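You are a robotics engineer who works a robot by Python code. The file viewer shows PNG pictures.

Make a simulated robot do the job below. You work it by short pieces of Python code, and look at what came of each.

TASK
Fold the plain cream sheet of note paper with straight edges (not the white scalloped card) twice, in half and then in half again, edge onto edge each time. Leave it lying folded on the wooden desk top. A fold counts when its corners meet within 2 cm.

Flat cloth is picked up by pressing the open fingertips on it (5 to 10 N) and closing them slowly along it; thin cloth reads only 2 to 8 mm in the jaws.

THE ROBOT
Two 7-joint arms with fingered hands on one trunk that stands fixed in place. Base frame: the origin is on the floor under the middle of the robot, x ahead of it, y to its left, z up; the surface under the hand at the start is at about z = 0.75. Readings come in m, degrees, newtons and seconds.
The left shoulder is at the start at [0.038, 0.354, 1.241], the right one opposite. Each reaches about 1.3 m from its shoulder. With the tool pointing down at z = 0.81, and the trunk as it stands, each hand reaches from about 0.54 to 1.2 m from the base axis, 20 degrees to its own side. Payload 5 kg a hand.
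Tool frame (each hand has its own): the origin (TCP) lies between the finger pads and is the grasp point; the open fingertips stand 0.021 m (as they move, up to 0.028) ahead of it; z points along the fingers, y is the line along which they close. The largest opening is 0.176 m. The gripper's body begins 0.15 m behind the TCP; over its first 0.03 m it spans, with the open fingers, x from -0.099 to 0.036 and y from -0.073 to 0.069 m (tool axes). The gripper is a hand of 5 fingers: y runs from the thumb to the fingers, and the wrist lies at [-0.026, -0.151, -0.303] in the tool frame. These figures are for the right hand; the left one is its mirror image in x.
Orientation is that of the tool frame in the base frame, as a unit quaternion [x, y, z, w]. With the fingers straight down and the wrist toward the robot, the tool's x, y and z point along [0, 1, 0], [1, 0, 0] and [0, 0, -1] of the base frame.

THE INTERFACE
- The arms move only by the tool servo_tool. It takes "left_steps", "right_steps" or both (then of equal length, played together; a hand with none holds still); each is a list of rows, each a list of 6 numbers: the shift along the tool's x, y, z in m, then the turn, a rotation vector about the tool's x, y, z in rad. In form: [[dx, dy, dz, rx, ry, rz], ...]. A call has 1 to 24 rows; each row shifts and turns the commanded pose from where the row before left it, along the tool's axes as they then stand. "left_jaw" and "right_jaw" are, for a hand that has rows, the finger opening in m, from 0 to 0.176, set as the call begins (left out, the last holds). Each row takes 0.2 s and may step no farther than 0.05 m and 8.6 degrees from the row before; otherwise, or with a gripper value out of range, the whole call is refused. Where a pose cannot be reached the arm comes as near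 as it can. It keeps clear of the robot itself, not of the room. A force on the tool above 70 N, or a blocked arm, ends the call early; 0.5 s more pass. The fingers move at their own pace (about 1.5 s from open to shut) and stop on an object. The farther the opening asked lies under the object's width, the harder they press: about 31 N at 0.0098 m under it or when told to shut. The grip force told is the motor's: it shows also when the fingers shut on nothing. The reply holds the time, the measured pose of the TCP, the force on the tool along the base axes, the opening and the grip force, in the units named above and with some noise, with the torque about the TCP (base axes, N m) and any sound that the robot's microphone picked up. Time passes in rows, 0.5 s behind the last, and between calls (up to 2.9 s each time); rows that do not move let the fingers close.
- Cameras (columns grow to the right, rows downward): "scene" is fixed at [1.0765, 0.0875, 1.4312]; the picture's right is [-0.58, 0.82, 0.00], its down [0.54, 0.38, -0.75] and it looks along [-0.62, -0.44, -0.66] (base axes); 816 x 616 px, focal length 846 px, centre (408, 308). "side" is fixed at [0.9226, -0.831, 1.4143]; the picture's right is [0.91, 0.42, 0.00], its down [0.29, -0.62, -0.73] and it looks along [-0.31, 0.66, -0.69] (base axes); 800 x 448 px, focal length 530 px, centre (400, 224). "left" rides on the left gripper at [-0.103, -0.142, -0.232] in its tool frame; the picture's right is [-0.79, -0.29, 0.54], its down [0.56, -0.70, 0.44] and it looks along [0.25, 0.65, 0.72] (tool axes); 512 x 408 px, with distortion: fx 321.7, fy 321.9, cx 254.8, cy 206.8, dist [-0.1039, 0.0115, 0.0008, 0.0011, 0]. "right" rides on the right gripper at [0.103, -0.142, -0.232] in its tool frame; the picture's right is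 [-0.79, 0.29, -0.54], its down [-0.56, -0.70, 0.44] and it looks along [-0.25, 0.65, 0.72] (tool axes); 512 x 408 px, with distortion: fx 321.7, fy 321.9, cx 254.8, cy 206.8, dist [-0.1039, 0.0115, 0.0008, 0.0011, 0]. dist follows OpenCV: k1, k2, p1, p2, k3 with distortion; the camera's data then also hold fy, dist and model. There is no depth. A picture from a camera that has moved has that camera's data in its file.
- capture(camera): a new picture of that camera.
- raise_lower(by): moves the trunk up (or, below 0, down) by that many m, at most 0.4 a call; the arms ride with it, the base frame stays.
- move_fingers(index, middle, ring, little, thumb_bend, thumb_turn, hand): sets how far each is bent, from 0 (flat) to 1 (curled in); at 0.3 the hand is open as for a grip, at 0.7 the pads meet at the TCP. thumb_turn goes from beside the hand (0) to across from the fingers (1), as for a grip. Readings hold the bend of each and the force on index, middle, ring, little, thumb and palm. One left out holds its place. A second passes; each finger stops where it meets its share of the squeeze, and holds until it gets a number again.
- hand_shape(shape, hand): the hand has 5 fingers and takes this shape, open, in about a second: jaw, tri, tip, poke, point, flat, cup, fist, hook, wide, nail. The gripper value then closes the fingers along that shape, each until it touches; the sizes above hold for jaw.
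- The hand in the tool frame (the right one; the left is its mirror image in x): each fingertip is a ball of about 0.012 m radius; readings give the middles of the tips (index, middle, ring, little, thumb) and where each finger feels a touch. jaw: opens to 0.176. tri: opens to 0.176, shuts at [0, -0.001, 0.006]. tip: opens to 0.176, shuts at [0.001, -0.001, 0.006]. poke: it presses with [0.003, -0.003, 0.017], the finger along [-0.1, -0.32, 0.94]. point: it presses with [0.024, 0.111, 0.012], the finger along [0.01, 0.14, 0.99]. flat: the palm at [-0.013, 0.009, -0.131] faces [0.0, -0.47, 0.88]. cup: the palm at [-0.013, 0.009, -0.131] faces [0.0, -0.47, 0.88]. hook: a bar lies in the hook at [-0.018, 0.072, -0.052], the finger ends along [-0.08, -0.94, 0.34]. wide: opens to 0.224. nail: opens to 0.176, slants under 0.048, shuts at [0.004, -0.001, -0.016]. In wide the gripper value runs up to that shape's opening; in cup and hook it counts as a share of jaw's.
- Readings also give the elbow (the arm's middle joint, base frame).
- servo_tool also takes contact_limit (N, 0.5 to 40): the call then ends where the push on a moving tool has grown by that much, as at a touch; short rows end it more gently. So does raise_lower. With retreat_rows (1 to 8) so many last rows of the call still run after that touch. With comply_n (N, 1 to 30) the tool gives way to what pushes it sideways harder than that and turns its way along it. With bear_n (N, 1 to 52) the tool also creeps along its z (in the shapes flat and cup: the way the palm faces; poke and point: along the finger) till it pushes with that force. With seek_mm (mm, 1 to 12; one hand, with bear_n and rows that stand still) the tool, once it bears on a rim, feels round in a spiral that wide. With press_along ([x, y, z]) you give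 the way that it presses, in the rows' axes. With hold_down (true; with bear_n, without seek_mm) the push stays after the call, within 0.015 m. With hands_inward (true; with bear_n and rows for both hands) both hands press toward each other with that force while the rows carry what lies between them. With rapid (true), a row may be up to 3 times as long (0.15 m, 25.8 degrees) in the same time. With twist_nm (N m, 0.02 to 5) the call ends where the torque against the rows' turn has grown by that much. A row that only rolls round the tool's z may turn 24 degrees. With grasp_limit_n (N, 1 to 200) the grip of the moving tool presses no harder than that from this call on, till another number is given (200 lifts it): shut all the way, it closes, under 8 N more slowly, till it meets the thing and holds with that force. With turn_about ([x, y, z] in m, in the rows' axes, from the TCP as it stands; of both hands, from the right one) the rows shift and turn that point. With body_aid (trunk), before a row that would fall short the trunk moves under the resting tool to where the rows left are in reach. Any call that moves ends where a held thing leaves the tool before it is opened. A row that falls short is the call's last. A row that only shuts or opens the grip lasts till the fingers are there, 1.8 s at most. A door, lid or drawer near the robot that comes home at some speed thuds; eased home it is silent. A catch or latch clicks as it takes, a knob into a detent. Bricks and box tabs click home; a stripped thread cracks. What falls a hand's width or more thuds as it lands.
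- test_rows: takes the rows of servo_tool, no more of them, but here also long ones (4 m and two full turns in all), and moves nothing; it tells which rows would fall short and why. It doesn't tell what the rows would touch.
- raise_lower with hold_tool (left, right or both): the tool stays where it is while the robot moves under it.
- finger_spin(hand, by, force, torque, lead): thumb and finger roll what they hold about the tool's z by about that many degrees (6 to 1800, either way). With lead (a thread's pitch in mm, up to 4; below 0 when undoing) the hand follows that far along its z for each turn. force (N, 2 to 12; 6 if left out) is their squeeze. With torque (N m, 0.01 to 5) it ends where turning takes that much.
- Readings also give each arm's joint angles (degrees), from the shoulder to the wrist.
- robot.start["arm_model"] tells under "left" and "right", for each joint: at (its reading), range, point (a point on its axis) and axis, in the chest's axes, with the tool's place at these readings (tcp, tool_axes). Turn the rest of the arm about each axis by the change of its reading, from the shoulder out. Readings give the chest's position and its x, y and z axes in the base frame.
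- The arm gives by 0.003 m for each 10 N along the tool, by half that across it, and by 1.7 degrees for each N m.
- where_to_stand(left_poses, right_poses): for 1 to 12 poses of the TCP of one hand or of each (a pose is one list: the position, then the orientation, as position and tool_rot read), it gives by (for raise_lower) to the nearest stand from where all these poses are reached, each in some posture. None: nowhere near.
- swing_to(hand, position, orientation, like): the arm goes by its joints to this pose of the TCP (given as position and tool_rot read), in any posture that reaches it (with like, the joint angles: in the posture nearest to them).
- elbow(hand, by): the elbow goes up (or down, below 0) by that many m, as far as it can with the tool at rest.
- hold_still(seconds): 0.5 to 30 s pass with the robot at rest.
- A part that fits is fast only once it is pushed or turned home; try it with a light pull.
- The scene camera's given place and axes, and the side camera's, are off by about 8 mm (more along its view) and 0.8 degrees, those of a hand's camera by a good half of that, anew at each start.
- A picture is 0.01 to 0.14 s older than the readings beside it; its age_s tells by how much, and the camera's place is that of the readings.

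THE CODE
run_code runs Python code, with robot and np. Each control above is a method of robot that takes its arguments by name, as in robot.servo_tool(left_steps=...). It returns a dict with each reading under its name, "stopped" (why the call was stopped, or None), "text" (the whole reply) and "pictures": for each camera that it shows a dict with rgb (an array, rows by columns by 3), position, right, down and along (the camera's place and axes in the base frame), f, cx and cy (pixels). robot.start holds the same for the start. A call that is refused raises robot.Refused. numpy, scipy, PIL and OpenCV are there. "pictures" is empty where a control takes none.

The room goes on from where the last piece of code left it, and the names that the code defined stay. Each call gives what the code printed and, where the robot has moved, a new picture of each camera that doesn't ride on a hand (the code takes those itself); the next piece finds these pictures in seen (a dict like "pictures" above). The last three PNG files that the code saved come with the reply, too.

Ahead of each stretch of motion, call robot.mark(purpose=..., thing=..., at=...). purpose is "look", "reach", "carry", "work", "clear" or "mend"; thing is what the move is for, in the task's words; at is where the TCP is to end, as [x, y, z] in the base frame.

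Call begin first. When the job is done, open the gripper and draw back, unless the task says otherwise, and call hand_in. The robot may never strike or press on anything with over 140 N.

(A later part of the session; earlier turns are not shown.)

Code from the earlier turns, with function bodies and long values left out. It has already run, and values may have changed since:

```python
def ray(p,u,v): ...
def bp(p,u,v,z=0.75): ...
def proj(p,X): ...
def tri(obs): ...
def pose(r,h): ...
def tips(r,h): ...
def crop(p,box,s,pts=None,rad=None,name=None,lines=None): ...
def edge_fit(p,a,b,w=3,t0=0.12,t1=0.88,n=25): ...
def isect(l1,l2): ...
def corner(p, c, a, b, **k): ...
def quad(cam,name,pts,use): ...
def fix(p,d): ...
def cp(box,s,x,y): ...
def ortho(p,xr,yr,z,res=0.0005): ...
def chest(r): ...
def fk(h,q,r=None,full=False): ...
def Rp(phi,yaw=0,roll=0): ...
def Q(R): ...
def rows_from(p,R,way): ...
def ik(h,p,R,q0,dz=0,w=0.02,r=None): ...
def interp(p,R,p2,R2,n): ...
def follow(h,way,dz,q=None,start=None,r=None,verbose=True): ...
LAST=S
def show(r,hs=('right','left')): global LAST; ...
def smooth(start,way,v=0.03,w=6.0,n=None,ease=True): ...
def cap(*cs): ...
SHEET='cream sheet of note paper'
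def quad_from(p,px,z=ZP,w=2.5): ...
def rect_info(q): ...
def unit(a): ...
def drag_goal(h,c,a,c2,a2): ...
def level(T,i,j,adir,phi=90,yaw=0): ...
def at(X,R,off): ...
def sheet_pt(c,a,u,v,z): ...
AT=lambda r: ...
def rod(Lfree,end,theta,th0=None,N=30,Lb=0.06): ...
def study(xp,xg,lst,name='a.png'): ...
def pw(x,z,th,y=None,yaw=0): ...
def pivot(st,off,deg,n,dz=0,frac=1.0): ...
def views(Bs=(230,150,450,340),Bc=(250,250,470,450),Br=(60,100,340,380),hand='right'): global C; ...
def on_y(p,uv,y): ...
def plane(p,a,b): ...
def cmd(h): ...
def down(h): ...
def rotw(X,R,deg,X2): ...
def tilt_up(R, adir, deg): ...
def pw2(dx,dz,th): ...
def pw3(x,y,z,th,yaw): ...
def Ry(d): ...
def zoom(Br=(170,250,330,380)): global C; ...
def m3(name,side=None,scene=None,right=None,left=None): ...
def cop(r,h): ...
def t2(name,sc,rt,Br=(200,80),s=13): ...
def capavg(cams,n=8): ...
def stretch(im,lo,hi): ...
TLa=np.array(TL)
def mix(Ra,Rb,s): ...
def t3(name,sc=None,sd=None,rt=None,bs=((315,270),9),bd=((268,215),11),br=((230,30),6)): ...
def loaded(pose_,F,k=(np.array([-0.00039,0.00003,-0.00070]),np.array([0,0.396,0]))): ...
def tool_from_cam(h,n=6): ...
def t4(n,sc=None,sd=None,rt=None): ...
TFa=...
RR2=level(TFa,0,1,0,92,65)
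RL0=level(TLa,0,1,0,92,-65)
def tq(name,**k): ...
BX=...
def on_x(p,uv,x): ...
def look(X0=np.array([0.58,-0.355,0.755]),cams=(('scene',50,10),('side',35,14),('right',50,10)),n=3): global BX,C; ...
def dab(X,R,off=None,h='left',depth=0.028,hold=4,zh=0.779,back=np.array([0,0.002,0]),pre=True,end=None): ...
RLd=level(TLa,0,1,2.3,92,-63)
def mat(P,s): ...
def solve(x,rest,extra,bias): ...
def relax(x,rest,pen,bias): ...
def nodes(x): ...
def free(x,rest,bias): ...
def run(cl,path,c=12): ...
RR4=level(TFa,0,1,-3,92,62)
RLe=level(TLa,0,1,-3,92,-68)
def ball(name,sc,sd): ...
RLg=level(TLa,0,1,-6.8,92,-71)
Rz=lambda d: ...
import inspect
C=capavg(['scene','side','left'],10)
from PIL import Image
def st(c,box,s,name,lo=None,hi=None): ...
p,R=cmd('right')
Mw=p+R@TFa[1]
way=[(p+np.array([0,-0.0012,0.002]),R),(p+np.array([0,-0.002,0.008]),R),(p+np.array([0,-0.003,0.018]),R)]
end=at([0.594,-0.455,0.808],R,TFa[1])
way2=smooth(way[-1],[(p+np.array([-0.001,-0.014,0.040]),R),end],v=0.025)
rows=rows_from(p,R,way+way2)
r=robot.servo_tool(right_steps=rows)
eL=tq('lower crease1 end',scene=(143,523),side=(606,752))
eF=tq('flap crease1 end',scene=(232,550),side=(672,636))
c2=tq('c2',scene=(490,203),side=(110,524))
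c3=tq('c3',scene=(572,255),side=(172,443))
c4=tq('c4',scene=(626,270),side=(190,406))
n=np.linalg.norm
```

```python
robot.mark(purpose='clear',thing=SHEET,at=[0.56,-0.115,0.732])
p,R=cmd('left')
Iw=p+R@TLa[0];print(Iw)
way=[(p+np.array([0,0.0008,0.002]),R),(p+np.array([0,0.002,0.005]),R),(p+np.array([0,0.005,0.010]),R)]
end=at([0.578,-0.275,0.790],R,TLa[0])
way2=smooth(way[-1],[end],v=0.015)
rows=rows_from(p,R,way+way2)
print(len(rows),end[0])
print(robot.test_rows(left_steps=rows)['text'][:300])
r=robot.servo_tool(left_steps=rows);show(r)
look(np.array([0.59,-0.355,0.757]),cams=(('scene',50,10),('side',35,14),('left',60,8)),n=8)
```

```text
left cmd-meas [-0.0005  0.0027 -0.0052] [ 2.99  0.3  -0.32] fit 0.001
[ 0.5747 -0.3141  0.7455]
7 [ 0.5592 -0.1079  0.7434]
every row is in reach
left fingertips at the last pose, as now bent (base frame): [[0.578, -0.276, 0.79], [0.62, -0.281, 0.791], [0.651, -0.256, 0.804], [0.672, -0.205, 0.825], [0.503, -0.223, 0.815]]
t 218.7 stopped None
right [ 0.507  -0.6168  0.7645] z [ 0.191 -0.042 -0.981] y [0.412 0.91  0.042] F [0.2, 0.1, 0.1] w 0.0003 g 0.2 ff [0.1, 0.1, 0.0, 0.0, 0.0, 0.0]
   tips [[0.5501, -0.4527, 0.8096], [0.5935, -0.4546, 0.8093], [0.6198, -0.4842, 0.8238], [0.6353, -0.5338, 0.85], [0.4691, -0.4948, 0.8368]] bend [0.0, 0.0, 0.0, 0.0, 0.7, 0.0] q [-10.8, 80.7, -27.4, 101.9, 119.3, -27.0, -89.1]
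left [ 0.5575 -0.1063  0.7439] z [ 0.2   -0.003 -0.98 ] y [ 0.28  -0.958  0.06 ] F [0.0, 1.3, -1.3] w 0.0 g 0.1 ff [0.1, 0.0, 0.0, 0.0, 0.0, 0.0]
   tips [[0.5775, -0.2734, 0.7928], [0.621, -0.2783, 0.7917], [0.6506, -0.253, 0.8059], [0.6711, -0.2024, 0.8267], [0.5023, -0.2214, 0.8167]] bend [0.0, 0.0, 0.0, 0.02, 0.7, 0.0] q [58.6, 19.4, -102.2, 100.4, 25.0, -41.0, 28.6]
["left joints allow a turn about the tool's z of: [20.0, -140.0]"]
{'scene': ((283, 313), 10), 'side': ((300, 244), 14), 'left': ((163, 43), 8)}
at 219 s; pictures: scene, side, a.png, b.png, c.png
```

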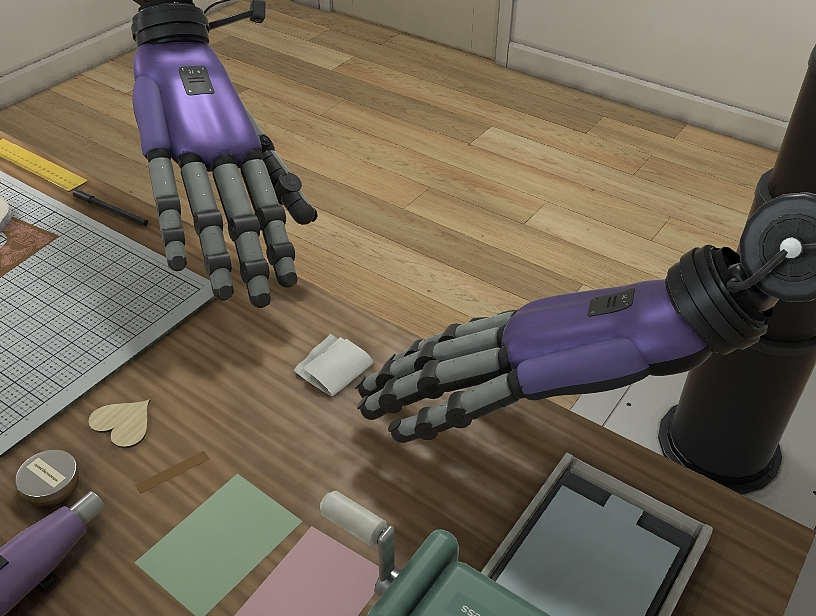

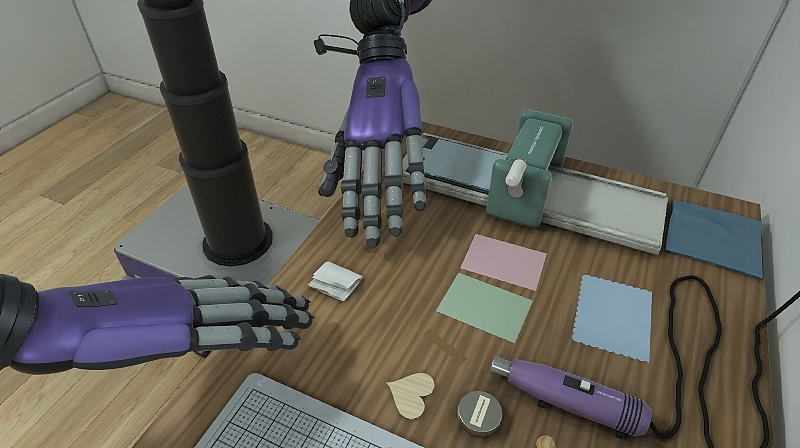

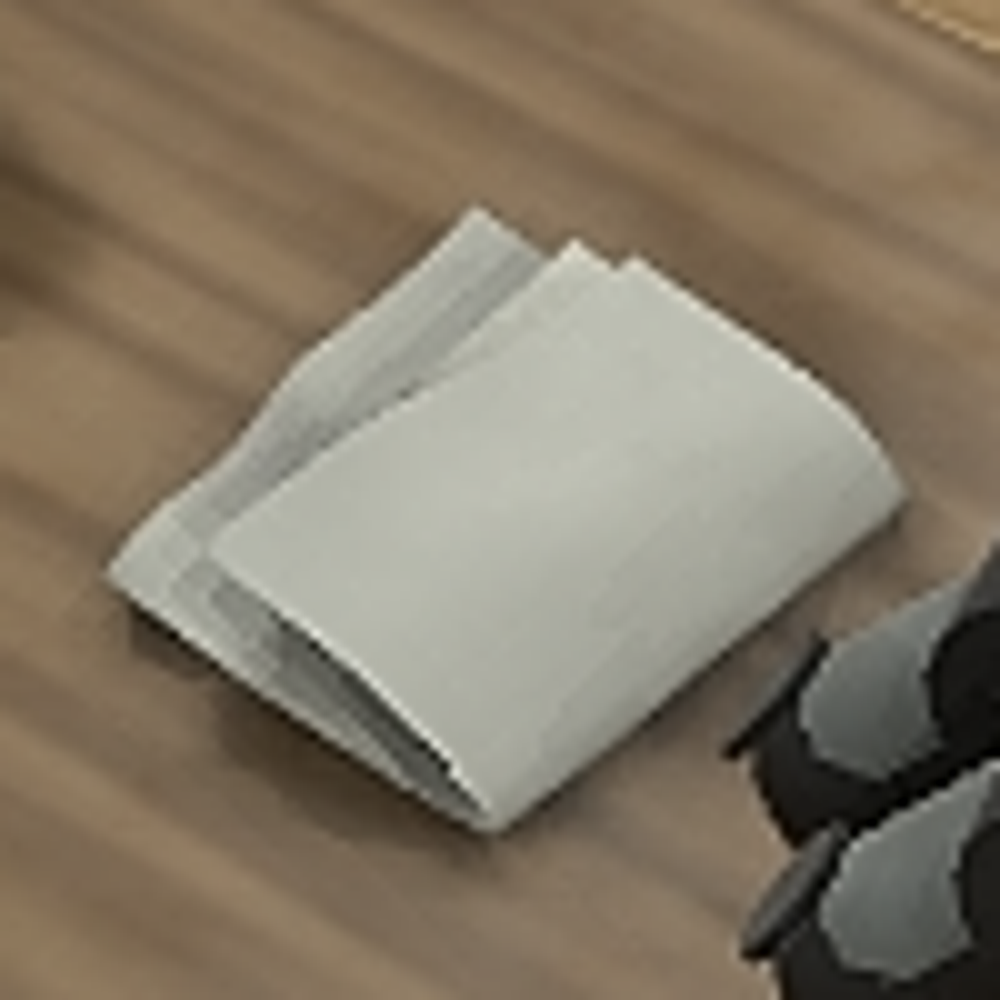

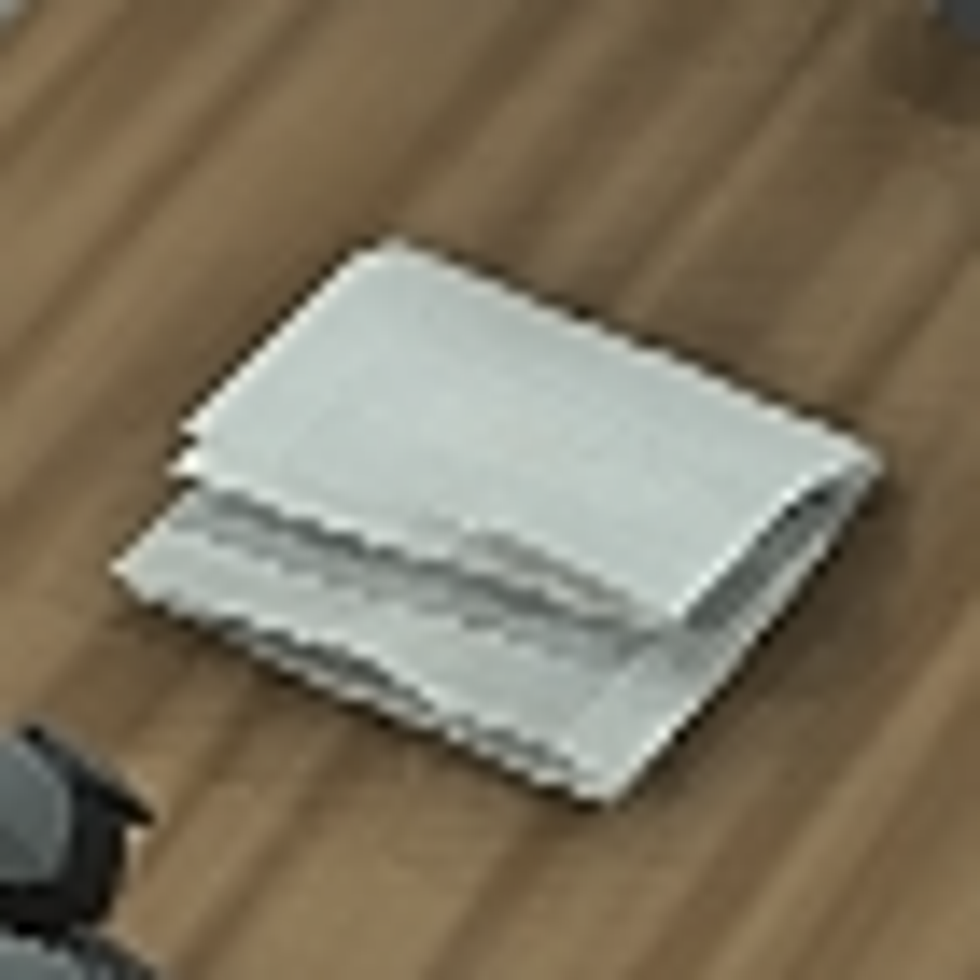

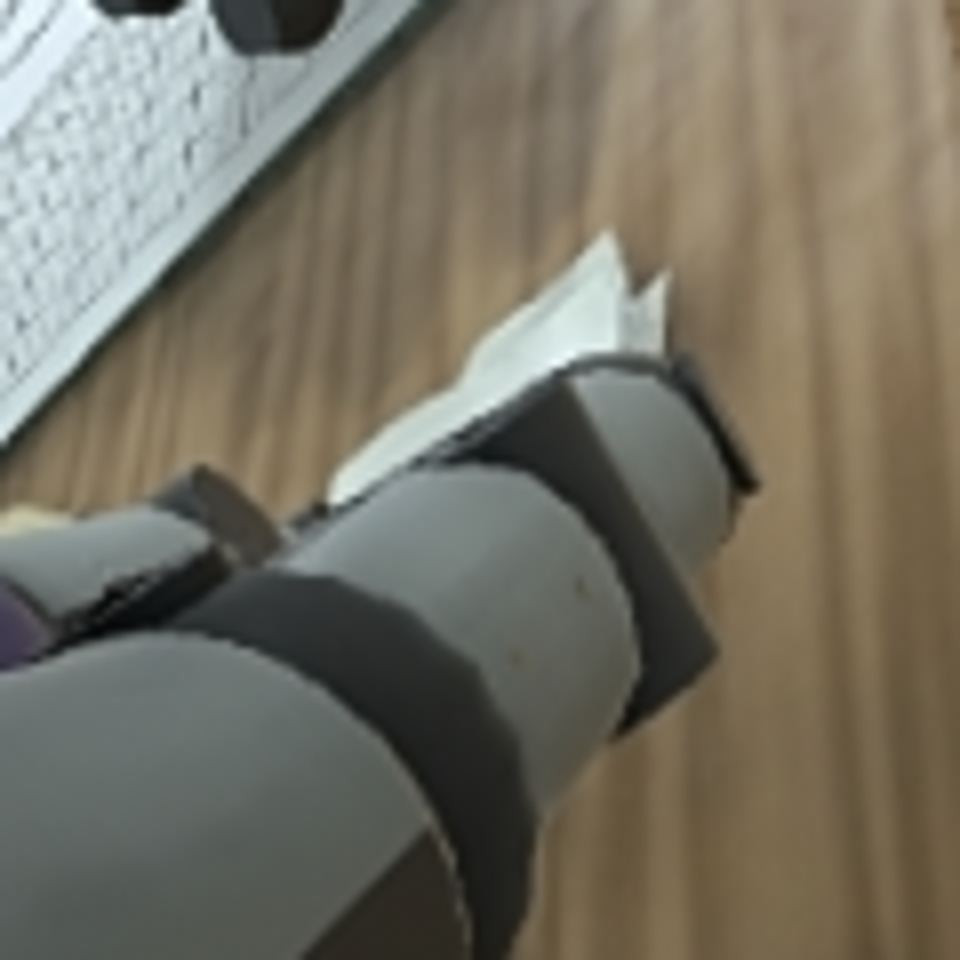

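```python
eL=tq('lower crease1 end',scene=(103,575),side=(613,803))
eF=tq('flap crease1 end',scene=(205,552),side=(680,620))
c2=tq('c2',scene=(477,204),side=(108,569))
c3=tq('c3',scene=(575,238),side=(165,470))
c4=tq('c4',scene=(636,256),side=(177,430))
cr=tq('cross',scene=(494,835),side=(886,462))
no=bp(C['scene'],*cp(*BX['scene'],910,492),0.752);print('nose open',no.round(4))
for z in (0.7505,0.752):print('c1?',bp(C['side'],*cp(*BX['side'],130,600),z).round(4))
n=np.linalg.norm
print('ends',n(eL-eF),'c2c3',n(c2-c3),'c2c4',n(c2-c4))
C=capavg(['scene','side'],20)
st('side',(303,272,328,297),38,'a.png')
st('scene',(320,325,355,355),28,'b.png')
st('side',(330,272,370,307),24,'c.png')
```

```text
lower crease1 end [ 0.6224 -0.3867  0.7553] [0.0001 0.0001]
flap crease1 end [ 0.6228 -0.37    0.7692] [0. 0.]
c2 [ 0.5569 -0.3858  0.7624] [0.0002 0.0002]
c3 [ 0.5562 -0.3717  0.7643] [0.0002 0.0002]
c4 [ 0.5535 -0.365   0.7631] [0.0002 0.0002]
cross [ 0.626  -0.3278  0.7533] [0. 0.]
nose open [ 0.5571 -0.3233  0.752 ]
c1? [ 0.5549 -0.3806  0.7505]
c1? [ 0.5557 -0.3816  0.752 ]
ends 0.021688177088447738 c2c3 0.014228940667013183 c2c4 0.021074349955276888
at 219 s; pictures: a.png, b.png, c.png
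```

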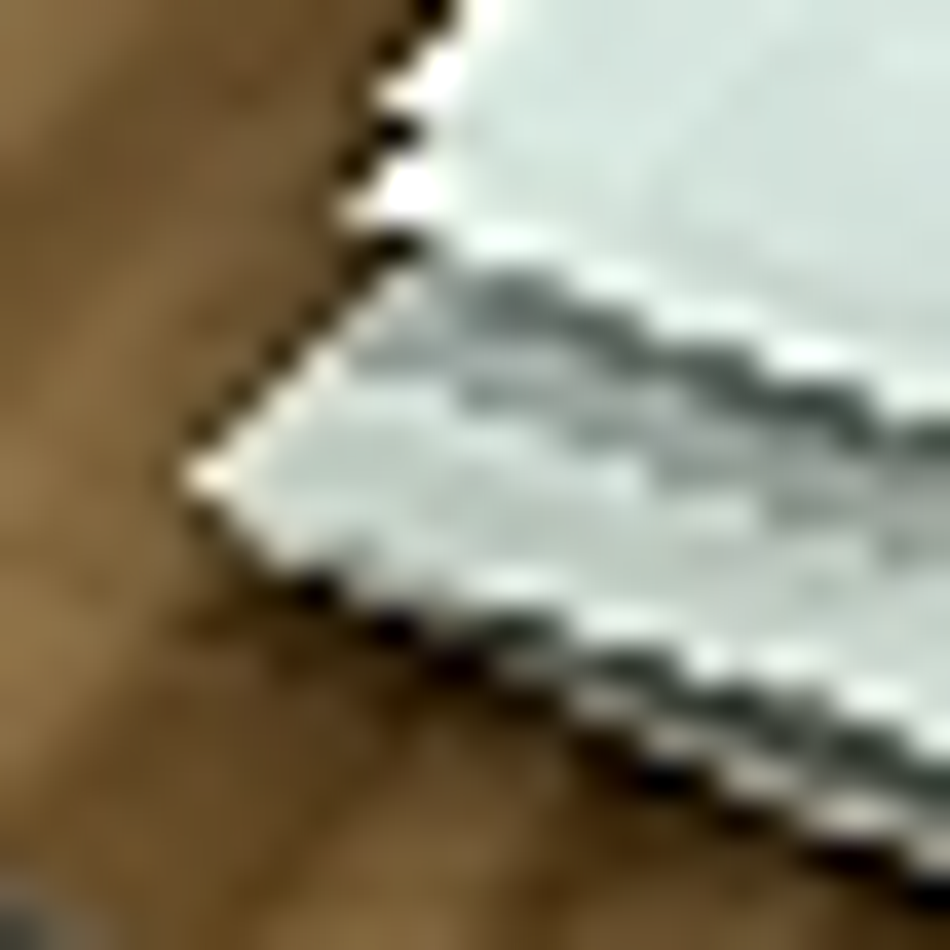

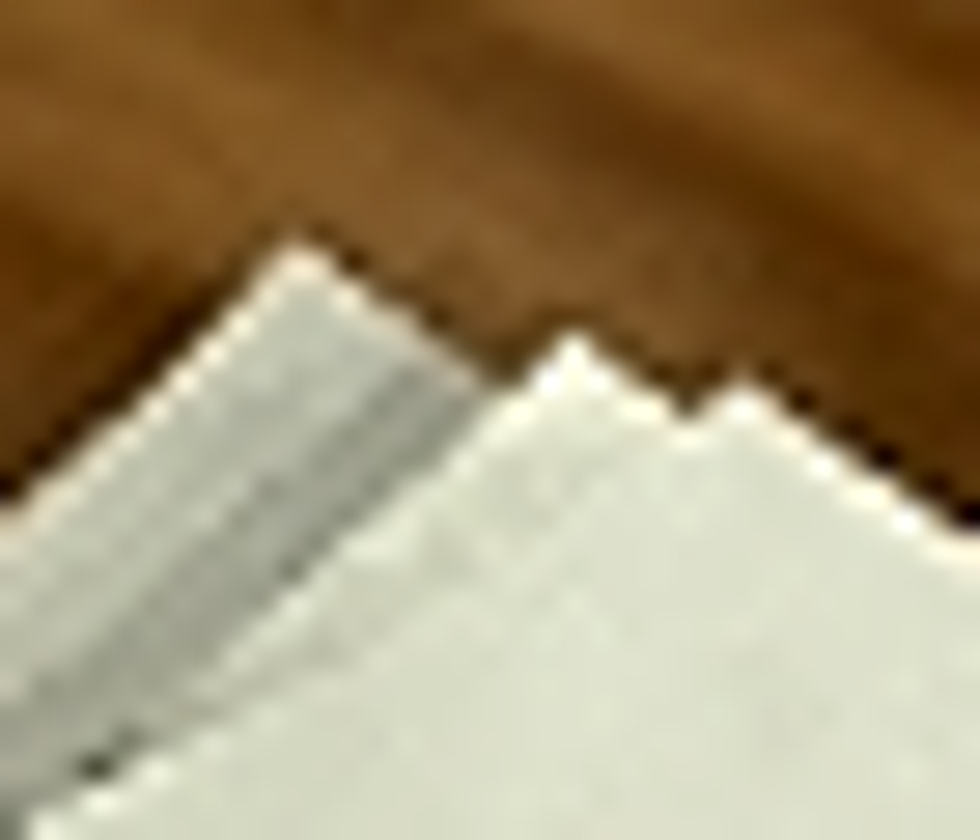

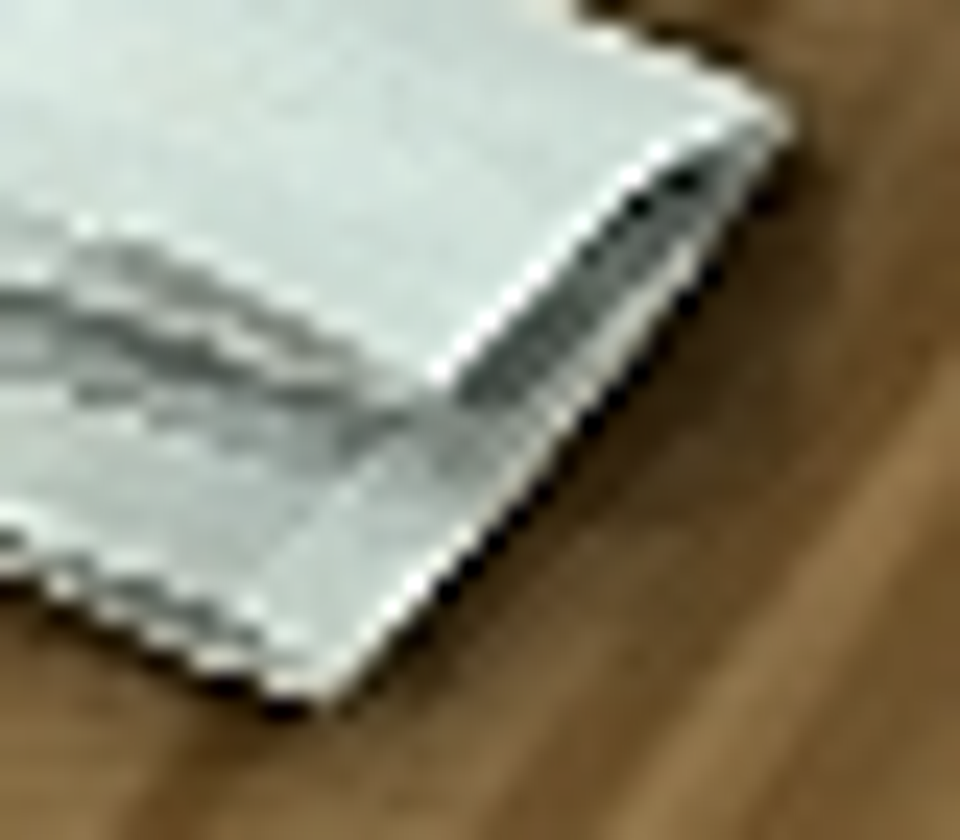

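```python
look(np.array([0.59,-0.355,0.757]),cams=(('scene',50,10),('side',35,14)),n=12)
def on_pl(p,uv,A,B):
    o,d=ray(p,*uv);nn=np.cross(B-A,[0,0,1.]);return o+d*((A-o)@nn)/(d@nn)
def prof(c,pts,A,B):
    u=(B-A)*[1,1,0];u/=np.linalg.norm(u)
    out=[]
    for uv in pts:
        X=on_pl(C[c],cp(*BX[c],*uv),A,B);out.append([round(1e3*(X-A)@u,1),round(1e3*(X[2]-0.75),1)])
    return out
print('flap crease1',prof('scene',[(494,835),(470,795),(447,762),(410,722),(365,678),(320,640),(285,612),(245,582),(205,552)],cr,eF))
print('flap crease1 side',prof('side',[(886,462),(850,468),(815,485),(780,512),(745,548),(710,587),(680,620)],cr,eF))
print('lower crease1',prof('scene',[(494,835),(430,803),(350,752),(270,698),(190,638),(103,575)],cr,eL))
print('flap open',prof('scene',[(910,492),(880,448),(850,408),(810,375),(760,340),(700,298),(636,256)],no,c4))
print('flap open side',prof('side',[(400,238),(360,252),(320,288),(270,338),(220,388),(177,430)],no,c4))
st('scene',(335,333,380,373),22,'c.png')
```

```text
{'scene': ((283, 313), 10), 'side': ((300, 244), 14)}
flap crease1 [[np.float64(0.0), np.float64(3.3)], [np.float64(3.3), np.float64(7.4)], [np.float64(6.5), np.float64(10.4)], [np.float64(11.8), np.float64(13.1)], [np.float64(18.3), np.float64(15.6)], [np.float64(25.0), np.float64(17.0)], [np.float64(30.2), np.float64(17.9)], [np.float64(36.3), np.float64(18.6)], [np.float64(42.3), np.float64(19.3)]]
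flap crease1 side [[np.float64(0.0), np.float64(3.4)], [np.float64(7.4), np.float64(9.7)], [np.float64(14.5), np.float64(14.0)], [np.float64(21.7), np.float64(16.6)], [np.float64(29.0), np.float64(17.8)], [np.float64(36.2), np.float64(18.5)], [np.float64(42.3), np.float64(19.2)]]
lower crease1 [[np.float64(0.0), np.float64(3.3)], [np.float64(9.6), np.float64(1.8)], [np.float64(21.6), np.float64(1.8)], [np.float64(33.6), np.float64(2.3)], [np.float64(45.7), np.float64(3.8)], [np.float64(59.0), np.float64(5.2)]]
flap open [[np.float64(-0.0), np.float64(2.0)], [np.float64(4.5), np.float64(6.1)], [np.float64(8.9), np.float64(9.6)], [np.float64(15.0), np.float64(11.0)], [np.float64(22.7), np.float64(11.6)], [np.float64(32.0), np.float64(12.4)], [np.float64(42.0), np.float64(12.8)]]
flap open side [[np.float64(-1.3), np.float64(5.4)], [np.float64(6.2), np.float64(10.0)], [np.float64(14.1), np.float64(11.2)], [np.float64(24.0), np.float64(12.0)], [np.float64(33.8), np.float64(12.7)], [np.float64(42.0), np.float64(13.5)]]
at 219 s; pictures: a.png, b.png, c.png
```

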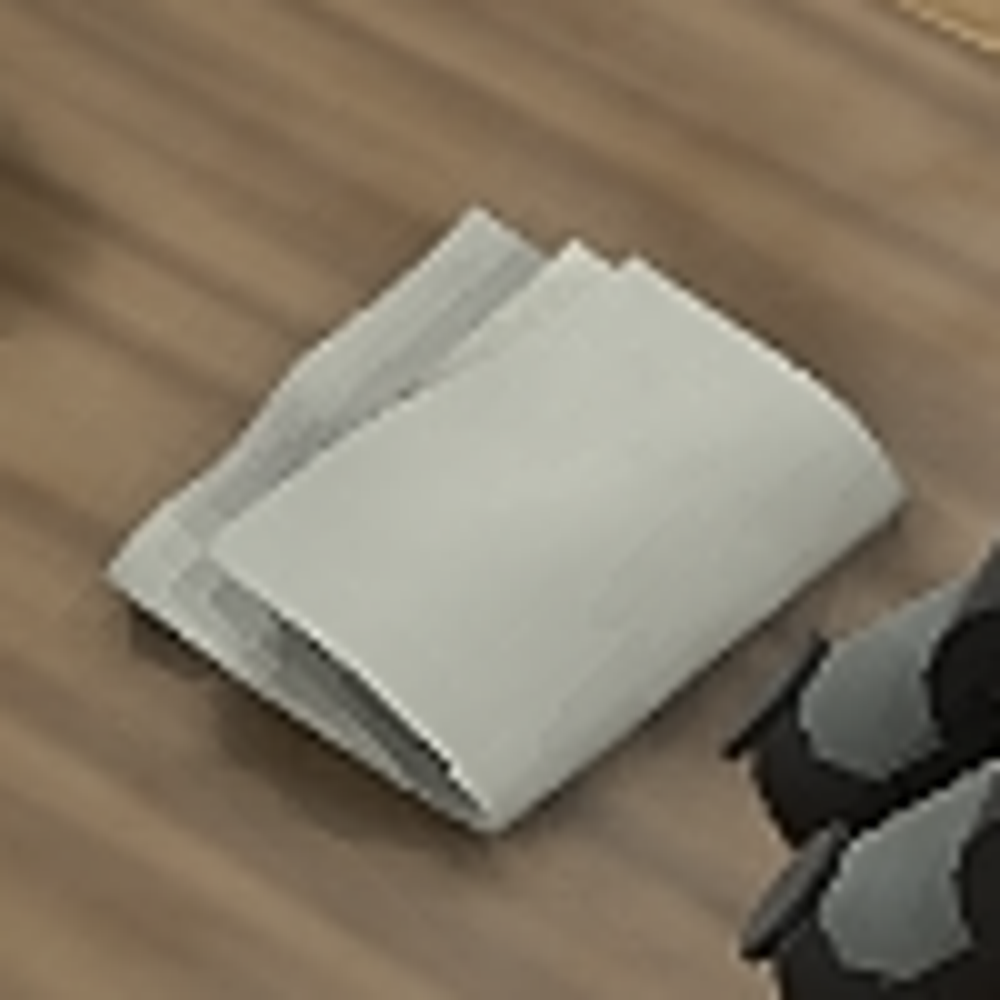

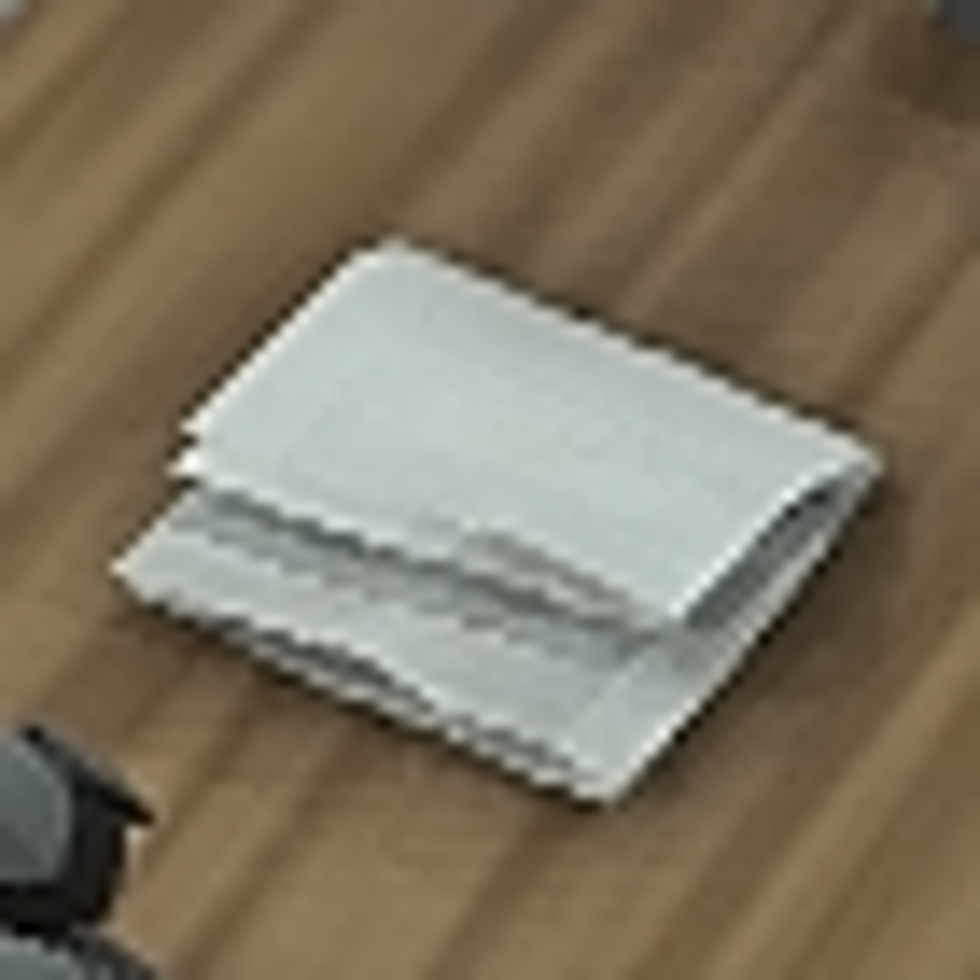

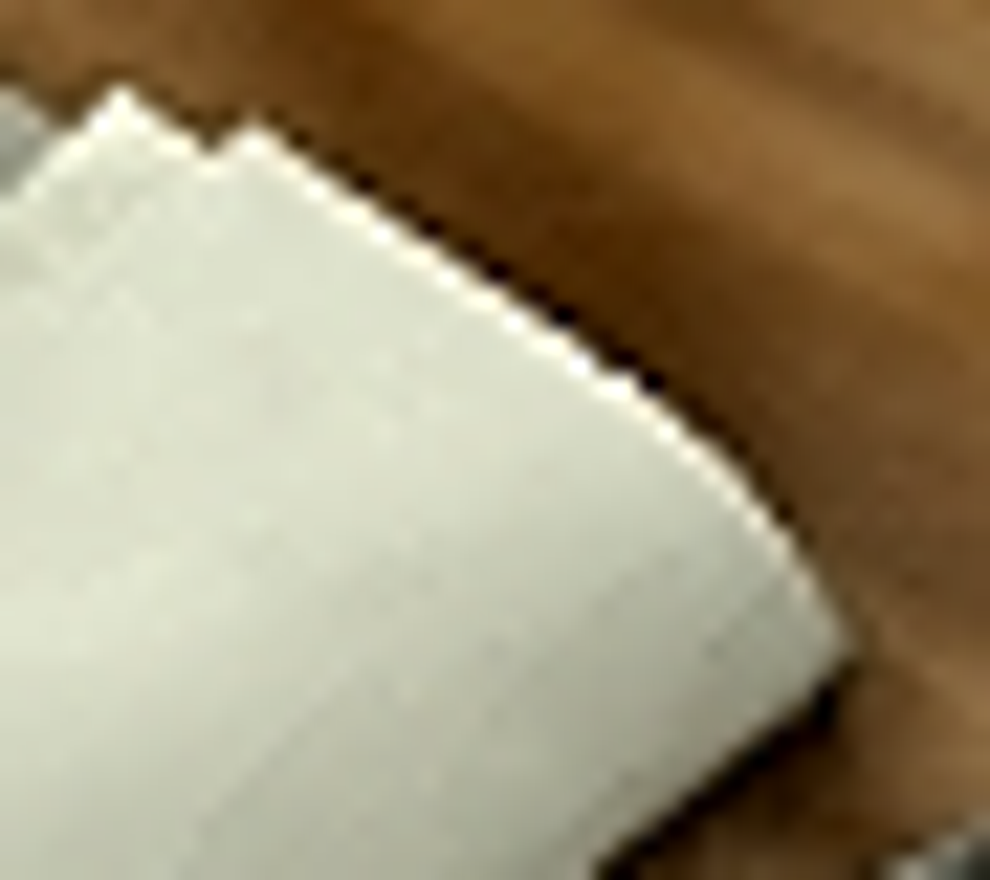

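```python
from scipy.optimize import minimize
Lk=11.8;YD=np.radians(22);TH=2.0
def chain(a):
    # a: 8 hinge angles; node 0 = lower edge at origin, heading to the nose (+s), turning up = positive
    th=np.concatenate([[0],np.cumsum(a)]);P=np.vstack([[0,0],np.cumsum(Lk*np.c_[np.cos(th),np.sin(th)],0)]);return P
def mat(P,m):
    i=int(m//Lk);f=m/Lk-i;return P[i]*(1-f)+P[min(i+1,9)]*f
def hl(P,s): 
    k=5 if P[5,0]>P[4,0]+.5 else 4
    return np.interp(s,P[:k+1,0],P[:k+1,1])
def relax(a,rest,pad=None,m=None,tip=TH):
    def E(a):
        e=np.abs(a-rest);return np.sum(np.where(e<YD,.5*e*e,YD*(e-.5*YD)+.02*(e-YD)**2))
    cons=[{'type':'ineq','fun':lambda a:chain(a)[2:6,1]},
          {'type':'ineq','fun':lambda a:np.array([chain(a)[i,1]-hl(chain(a),chain(a)[i,0])-t for i,t in((7,TH),(8,TH),(9,tip))])},
          {'type':'ineq','fun':lambda a:np.radians(160)-a[4]}]
    if pad is not None:
        cons.append({'type':'eq','fun':lambda a:(mat(chain(a),5*Lk+m)-pad)[1:] if pad[0]<0 else mat(chain(a),5*Lk+m)-pad})
    o=minimize(E,a,constraints=cons,method='SLSQP',options=dict(maxiter=300,ftol=1e-11))
    a=o.x;e=a-rest;rest=rest+np.sign(e)*np.maximum(np.abs(e)-YD,0)*.96
    return a,rest,o.fun
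for nm,r0,L0 in(('crease1 end',[0,0,0,5,130,25,13,0],0),('open end',[0,0,0,0,140,34,3,0],0)):
  for m in (23.6,29,35.4):
    rest=np.radians(r0);a=rest.copy();h0=mat(chain(a),5*Lk+m)[1]
    for h in np.linspace(h0,TH+.3,8): a,rest,_=relax(a,rest,np.array([-1,h]),m)
    s0=mat(chain(a),5*Lk+m)[0];print(nm,'m',m,'pressed s',round(5*Lk-s0,1),np.degrees(a).round(0))
    for d in np.arange(.5,10.1,.5):
        a,rest,_=relax(a,rest,np.array([s0-d,TH+.3]),m)
        if d in(2,4,5,6,7,8,10):
            b,_,_=relax(rest.copy(),rest.copy());P=chain(b)
            print('  drag',d,'held',np.degrees(a).round(0),'edge',chain(a)[9].round(1),'nose',chain(a)[5].round(1),'| free',np.degrees(b).round(0),'tip',P[9].round(1),'top',P[:,1].max().round(1))
```

```text
crease1 end m 23.6 pressed s 23.0 [ -0.   0.  -0.   5. 159.  26.  -8.  -1.]
  drag 2.0 held [ -0.  -0.   0.  33. 150.  13. -16.  -1.] edge [10.4  2. ] nose [57.   6.5] | free [  0.   0.   0.  11. 137.  25.   7.   0.] tip [13.5 10.3] top 10.3
  drag 4.0 held [  0.  -0.  -0.  52. 140.  11. -21.  -1.] edge [8.4 2. ] nose [54.4  9.3] | free [  0.  -0.  -0.  30. 136.  25.   0.  -0.] tip [11.2  2. ] top 8.7
  drag 5.0 held [  0.  -0.   0.  60. 135.   9. -23.  -1.] edge [7.4 2. ] nose [53.1 10.2] | free [  1.  -0.  -1.  36. 134.  23.  -2.  -1.] tip [10.5  2. ] top 8.9
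  drag 6.0 held [ -0.   0.  -0.  66. 131.   8. -24.  -1.] edge [6.4 2. ] nose [51.9 10.8] | free [  1.  -0.  -2.  41. 133.  22.  -4.  -1.] tip [9.9 2. ] top 9.1
  drag 7.0 held [  0.  -0.   0.  72. 127.   6. -24.  -1.] edge [5.4 2. ] nose [50.8 11.2] | free [  1.  -1.  -3.  46. 131.  21.  -5.  -1.] tip [9.4 2. ] top 9.2
  drag 8.0 held [ -0.  -0.   0.  78. 123.   5. -24.  -1.] edge [4.4 2. ] nose [49.7 11.5] | free [  2.  -1.  -3.  50. 129.  20.  -6.  -2.] tip [8.8 2. ] top 9.3
  drag 10.0 held [  0.   0.   4.  86. 115.   1. -25.  -1.] edge [2.4 2. ] nose [47.2 12.5] | free [  2.  -1.  -4.  56. 128.  17.  -8.  -2.] tip [7.9 2. ] top 9.4
crease1 end m 29 pressed s 28.4 [  0.  -0.   0.   6. 158.  26.  -7.  -3.]
  drag 2.0 held [  0.   0.   0.  33. 150.  14. -14.  -3.] edge [10.4  2. ] nose [57.1  6.4] | free [  0.   0.   0.  10. 135.  25.   9.   0.] tip [13.8 10.8] top 10.8
  drag 4.0 held [ -0.   0.  -0.  52. 139.  11. -19.  -3.] edge [8.4 2. ] nose [54.5  9.3] | free [  0.  -0.  -0.  29. 135.  25.   3.  -0.] tip [11.4  2. ] top 8.9
  drag 5.0 held [  0.  -0.   0.  59. 135.  10. -21.  -3.] edge [7.4 2. ] nose [53.3 10.1] | free [  0.  -0.  -1.  35. 134.  24.   0.  -0.] tip [10.7  2. ] top 9.1
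  drag 6.0 held [  0.  -0.  -0.  66. 131.   8. -22.  -3.] edge [6.4 2. ] nose [52.1 10.7] | free [  1.  -0.  -2.  40. 132.  22.  -2.  -1.] tip [10.  2.] top 9.3
  drag 7.0 held [  0.  -0.   0.  72. 127.   7. -22.  -3.] edge [5.4 2. ] nose [50.9 11.2] | free [  1.  -1.  -2.  45. 130.  21.  -3.  -1.] tip [9.5 2. ] top 9.4
  drag 8.0 held [  0.   0.   1.  77. 123.   5. -23.  -3.] edge [4.4 2. ] nose [49.8 11.6] | free [  2.  -1.  -3.  49. 129.  20.  -4.  -2.] tip [8.9 2. ] top 9.5
  drag 10.0 held [ -0.   0.   4.  85. 115.   2. -24.  -3.] edge [2.4 2. ] nose [47.3 12.6] | free [  2.  -1.  -4.  56. 127.  18.  -6.  -2.] tip [8. 2.] top 9.5
crease1 end m 35.4 pressed s 34.0 [  0.  -0.   0.  10. 146.  31.   9. -14.]
  drag 2.0 held [ -0.   0.   7.  22. 144.  21.   3. -15.] edge [11.2  2. ] nose [57.4  7.1] | free [  0.   0.   0.   5. 130.  25.  13.   0.] tip [16.1 16.3] top 16.3
  drag 4.0 held [  0.   0.  12.  35. 137.  16.  -0. -18.] edge [9.2 2. ] nose [54.9 11.1] | free [  0.   0.   0.  13. 130.  25.  13.   0.] tip [14.1 11.7] top 12.2
  drag 5.0 held [ -0.   0.  12.  42. 132.  14.  -1. -19.] edge [8.2 2. ] nose [53.7 12.1] | free [  0.   0.   0.  20. 130.  25.  13.   0.] tip [12.9  7.5] top 10.9
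  drag 6.0 held [ -0.   0.  13.  49. 129.  12.  -2. -19.] edge [7.2 2. ] nose [52.5 13. ] | free [  0.   0.   0.  26. 130.  25.  13.   0.] tip [12.3  3.8] top 10.0
  drag 7.0 held [  0.   0.  14.  54. 125.  11.  -3. -19.] edge [6.2 2. ] nose [51.3 13.7] | free [  0.  -0.  -0.  31. 129.  24.  13.  -0.] tip [11.9  2. ] top 10.0
  drag 8.0 held [ -0.   0.  15.  58. 121.   9.  -3. -19.] edge [5.2 2. ] nose [50.2 14.4] | free [  0.  -0.  -1.  35. 128.  23.  12.  -0.] tip [11.5  2. ] top 10.2
  drag 10.0 held [ -0.   1.  18.  66. 115.   6.  -5. -20.] edge [3.2 2. ] nose [47.7 15.6] | free [  1.  -0.  -2.  41. 126.  22.  11.  -1.] tip [10.7  2. ] top 10.5
open end m 23.6 pressed s 22.4 [ -0.  -0.  -0.   0. 156.  36. -11.  -1.]
  drag 2.0 held [ -0.   0.   0.  27. 151.  19. -15.  -1.] edge [11.  2.] nose [57.7  5.3] | free [  0.   0.   0.   4. 140.  34.   3.   0.] tip [14.   7.5] top 8.1
  drag 4.0 held [ -0.   0.  -0.  48. 141.  15. -22.  -1.] edge [9. 2.] nose [55.1  8.7] | free [  1.  -0.  -1.  24. 137.  32.  -1.  -1.] tip [12.2  2. ] top 8.6
  drag 5.0 held [  0.  -0.  -0.  56. 136.  14. -24.  -1.] edge [8. 2.] nose [53.9  9.7] | free [  1.  -1.  -2.  30. 135.  31.  -4.  -1.] tip [11.5  2. ] top 8.9
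  drag 6.0 held [ -0.  -0.  -0.  63. 131.  13. -25.  -1.] edge [7. 2.] nose [52.6 10.5] | free [  1.  -1.  -3.  36. 134.  29.  -6.  -2.] tip [10.9  2. ] top 9.1
  drag 7.0 held [  0.   0.  -0.  69. 128.  11. -26.  -1.] edge [6. 2.] nose [51.5 11. ] | free [  2.  -1.  -3.  41. 132.  27.  -8.  -2.] tip [10.3  2. ] top 9.2
  drag 8.0 held [  0.  -0.   0.  74. 124.   8. -25.  -1.] edge [5. 2.] nose [50.4 11.4] | free [  2.  -1.  -4.  45. 132.  24.  -8.  -2.] tip [9.6 2. ] top 9.2
  drag 10.0 held [ -0.   0.   3.  83. 118.   2. -25.  -1.] edge [3. 2.] nose [47.9 12.5] | free [  2.  -1.  -4.  53. 131.  17.  -8.  -2.] tip [8.4 2. ] top 9.0
open end m 29 pressed s 27.7 [ -0.   0.  -0.   1. 155.  36.  -9.  -3.]
  drag 2.0 held [ -0.  -0.   0.  26. 151.  19. -13.  -3.] edge [11.1  2. ] nose [57.8  5.2] | free [  0.   0.   0.   4. 140.  34.   3.   0.] tip [14.1  7.9] top 8.2
  drag 4.0 held [  0.   0.   0.  47. 141.  15. -20.  -3.] edge [9.1 2. ] nose [55.3  8.6] | free [  1.  -0.  -1.  22. 137.  32.   1.  -1.] tip [12.4  2. ] top 8.6
  drag 5.0 held [  0.  -0.  -0.  55. 136.  14. -22.  -3.] edge [8.1 2. ] nose [54.   9.6] | free [  1.  -1.  -2.  29. 135.  30.  -2.  -1.] tip [11.7  2. ] top 8.9
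  drag 6.0 held [  0.   0.   0.  62. 131.  13. -23.  -3.] edge [7.1 2. ] nose [52.8 10.4] | free [  1.  -1.  -3.  35. 134.  29.  -4.  -2.] tip [11.1  2. ] top 9.2
  drag 7.0 held [ -0.  -0.   0.  68. 128.  11. -24.  -3.] edge [6.1 2. ] nose [51.6 10.9] | free [  2.  -1.  -4.  40. 132.  27.  -6.  -2.] tip [10.4  2. ] top 9.3
  drag 8.0 held [ -0.   0.   1.  73. 124.   8. -23.  -3.] edge [5.1 2. ] nose [50.5 11.5] | free [  2.  -1.  -4.  44. 132.  24.  -6.  -2.] tip [9.7 2. ] top 9.3
  drag 10.0 held [  0.   0.   4.  82. 119.   1. -23.  -3.] edge [3.1 2. ] nose [48.  12.6] | free [  2.  -1.  -4.  52. 131.  17.  -6.  -2.] tip [8.5 2. ] top 9.0
open end m 35.4 pressed s 33.7 [ -0.  -0.   0.   3. 149.  38.   1.  -8.]
  drag 2.0 held [ -0.   0.  10.  14. 148.  25.  -5. -11.] edge [11.5  2. ] nose [57.8  6.8] | free [  0.   0.   0.   0. 140.  34.   3.   0.] tip [14.7 10.1] top 10.1
  drag 4.0 held [ -0.   0.  19.  26. 141.  20.  -8. -16.] edge [9.5 2. ] nose [55.  12.1] | free [  0.   0.   0.   3. 140.  34.   3.   0.] tip [14.1  8.1] top 8.3
  drag 5.0 held [  0.  -0.  18.  35. 136.  18.  -9. -16.] edge [8.5 2. ] nose [53.7 13.1] | free [  0.   0.   0.  12. 140.  34.   3.   0.] tip [13.3  2.8] top 8.0
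  drag 6.0 held [  0.   0.  19.  41. 132.  16. -10. -17.] edge [7.5 2. ] nose [52.5 14. ] | free [  0.  -0.  -1.  18. 138.  33.   2.  -0.] tip [12.8  2. ] top 8.4
  drag 7.0 held [ -0.   0.  19.  47. 128.  15. -11. -17.] edge [6.5 2. ] nose [51.2 14.8] | free [  1.  -0.  -1.  23. 137.  32.   1.  -1.] tip [12.4  2. ] top 8.7
  drag 8.0 held [ -0.   1.  20.  52. 125.  13. -11. -18.] edge [5.5 2. ] nose [49.8 15.9] | free [  1.  -0.  -2.  26. 136.  31.   1.  -1.] tip [12.1  2. ] top 8.9
  drag 10.0 held [  0.   2.  30.  52. 121.  11. -13. -21.] edge [3.5 2. ] nose [46.6 18.5] | free [  1.  -1.   4.  28. 134.  28.  -0.  -2.] tip [11.3  2. ] top 10.0
at 219 s; pictures: none, as the robot has not moved
```

```python
pr,Rr=cmd('right');pl,Rl=cmd('left')
print('right',(Rr@(TFa[:]-TFa[1]).T).T.round(4));print('left',(Rl@(TLa[:]-TLa[0]).T).T.round(4))
for nm,R_ in(('RR2',RR2),('RR4',RR4)):print(nm,(R_@(TFa[:]-TFa[1]).T).T.round(4).tolist())
for nm,R_ in(('RL0',RL0),('RLd',RLd),('RLe',RLe),('RLg',RLg)):print(nm,(R_@(TLa[:]-TLa[0]).T).T.round(4).tolist())
pts=np.vstack([tips(LAST,'right')[:3],tips(LAST,'left')[:3]])
crop(C['scene'],(200,260,440,460),4,pts=pts,rad=0.012,name='a.png')
crop(C['side'],(270,210,420,350),6,pts=pts,rad=0.012,name='b.png');
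```

```text
right cmd-meas [-0.0005  0.     -0.0009] [-0.31 -0.14 -0.28] fit 0.0005
left cmd-meas [ 0.0015 -0.002  -0.0016] [ 0.16 -0.04 -0.4 ] fit 0.0007
right [[-0.0443  0.0014  0.0002]
 [ 0.      0.      0.    ]
 [ 0.0255 -0.0286  0.0143]
 [ 0.041  -0.0793  0.0408]
 [-0.1249 -0.0385  0.0264]]
left [[ 0.      0.      0.    ]
 [ 0.0433 -0.0051 -0.    ]
 [ 0.0733  0.0188  0.0146]
 [ 0.0951  0.0703  0.0355]
 [-0.0744  0.0521  0.0249]]
RR2 [[-0.0443, -0.0, 0.0], [0.0, 0.0, 0.0], [0.0263, -0.0279, 0.0141], [0.0433, -0.0784, 0.0402], [-0.1237, -0.0426, 0.0254]]
RR4 [[-0.0443, 0.0023, -0.0], [0.0, 0.0, 0.0], [0.0248, -0.0292, 0.0141], [0.0392, -0.0806, 0.0402], [-0.1258, -0.0361, 0.0254]]
RL0 [[0.0, 0.0, 0.0], [0.0436, 0.0, 0.0], [0.0706, 0.0271, 0.015], [0.0861, 0.0806, 0.0364], [-0.08, 0.0427, 0.0253]]
RLd [[0.0, 0.0, 0.0], [0.0436, 0.0018, 0.0], [0.0694, 0.0299, 0.015], [0.0828, 0.084, 0.0364], [-0.0816, 0.0394, 0.0253]]
RLe [[0.0, 0.0, 0.0], [0.0436, -0.0023, 0.0], [0.0719, 0.0234, 0.015], [0.0902, 0.076, 0.0364], [-0.0776, 0.0468, 0.0253]]
RLg [[0.0, 0.0, 0.0], [0.0433, -0.0052, -0.0], [0.0733, 0.0186, 0.015], [0.095, 0.0699, 0.0364], [-0.0744, 0.0518, 0.0253]]
at 219 s; pictures: scene, side, a.png, b.png
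```

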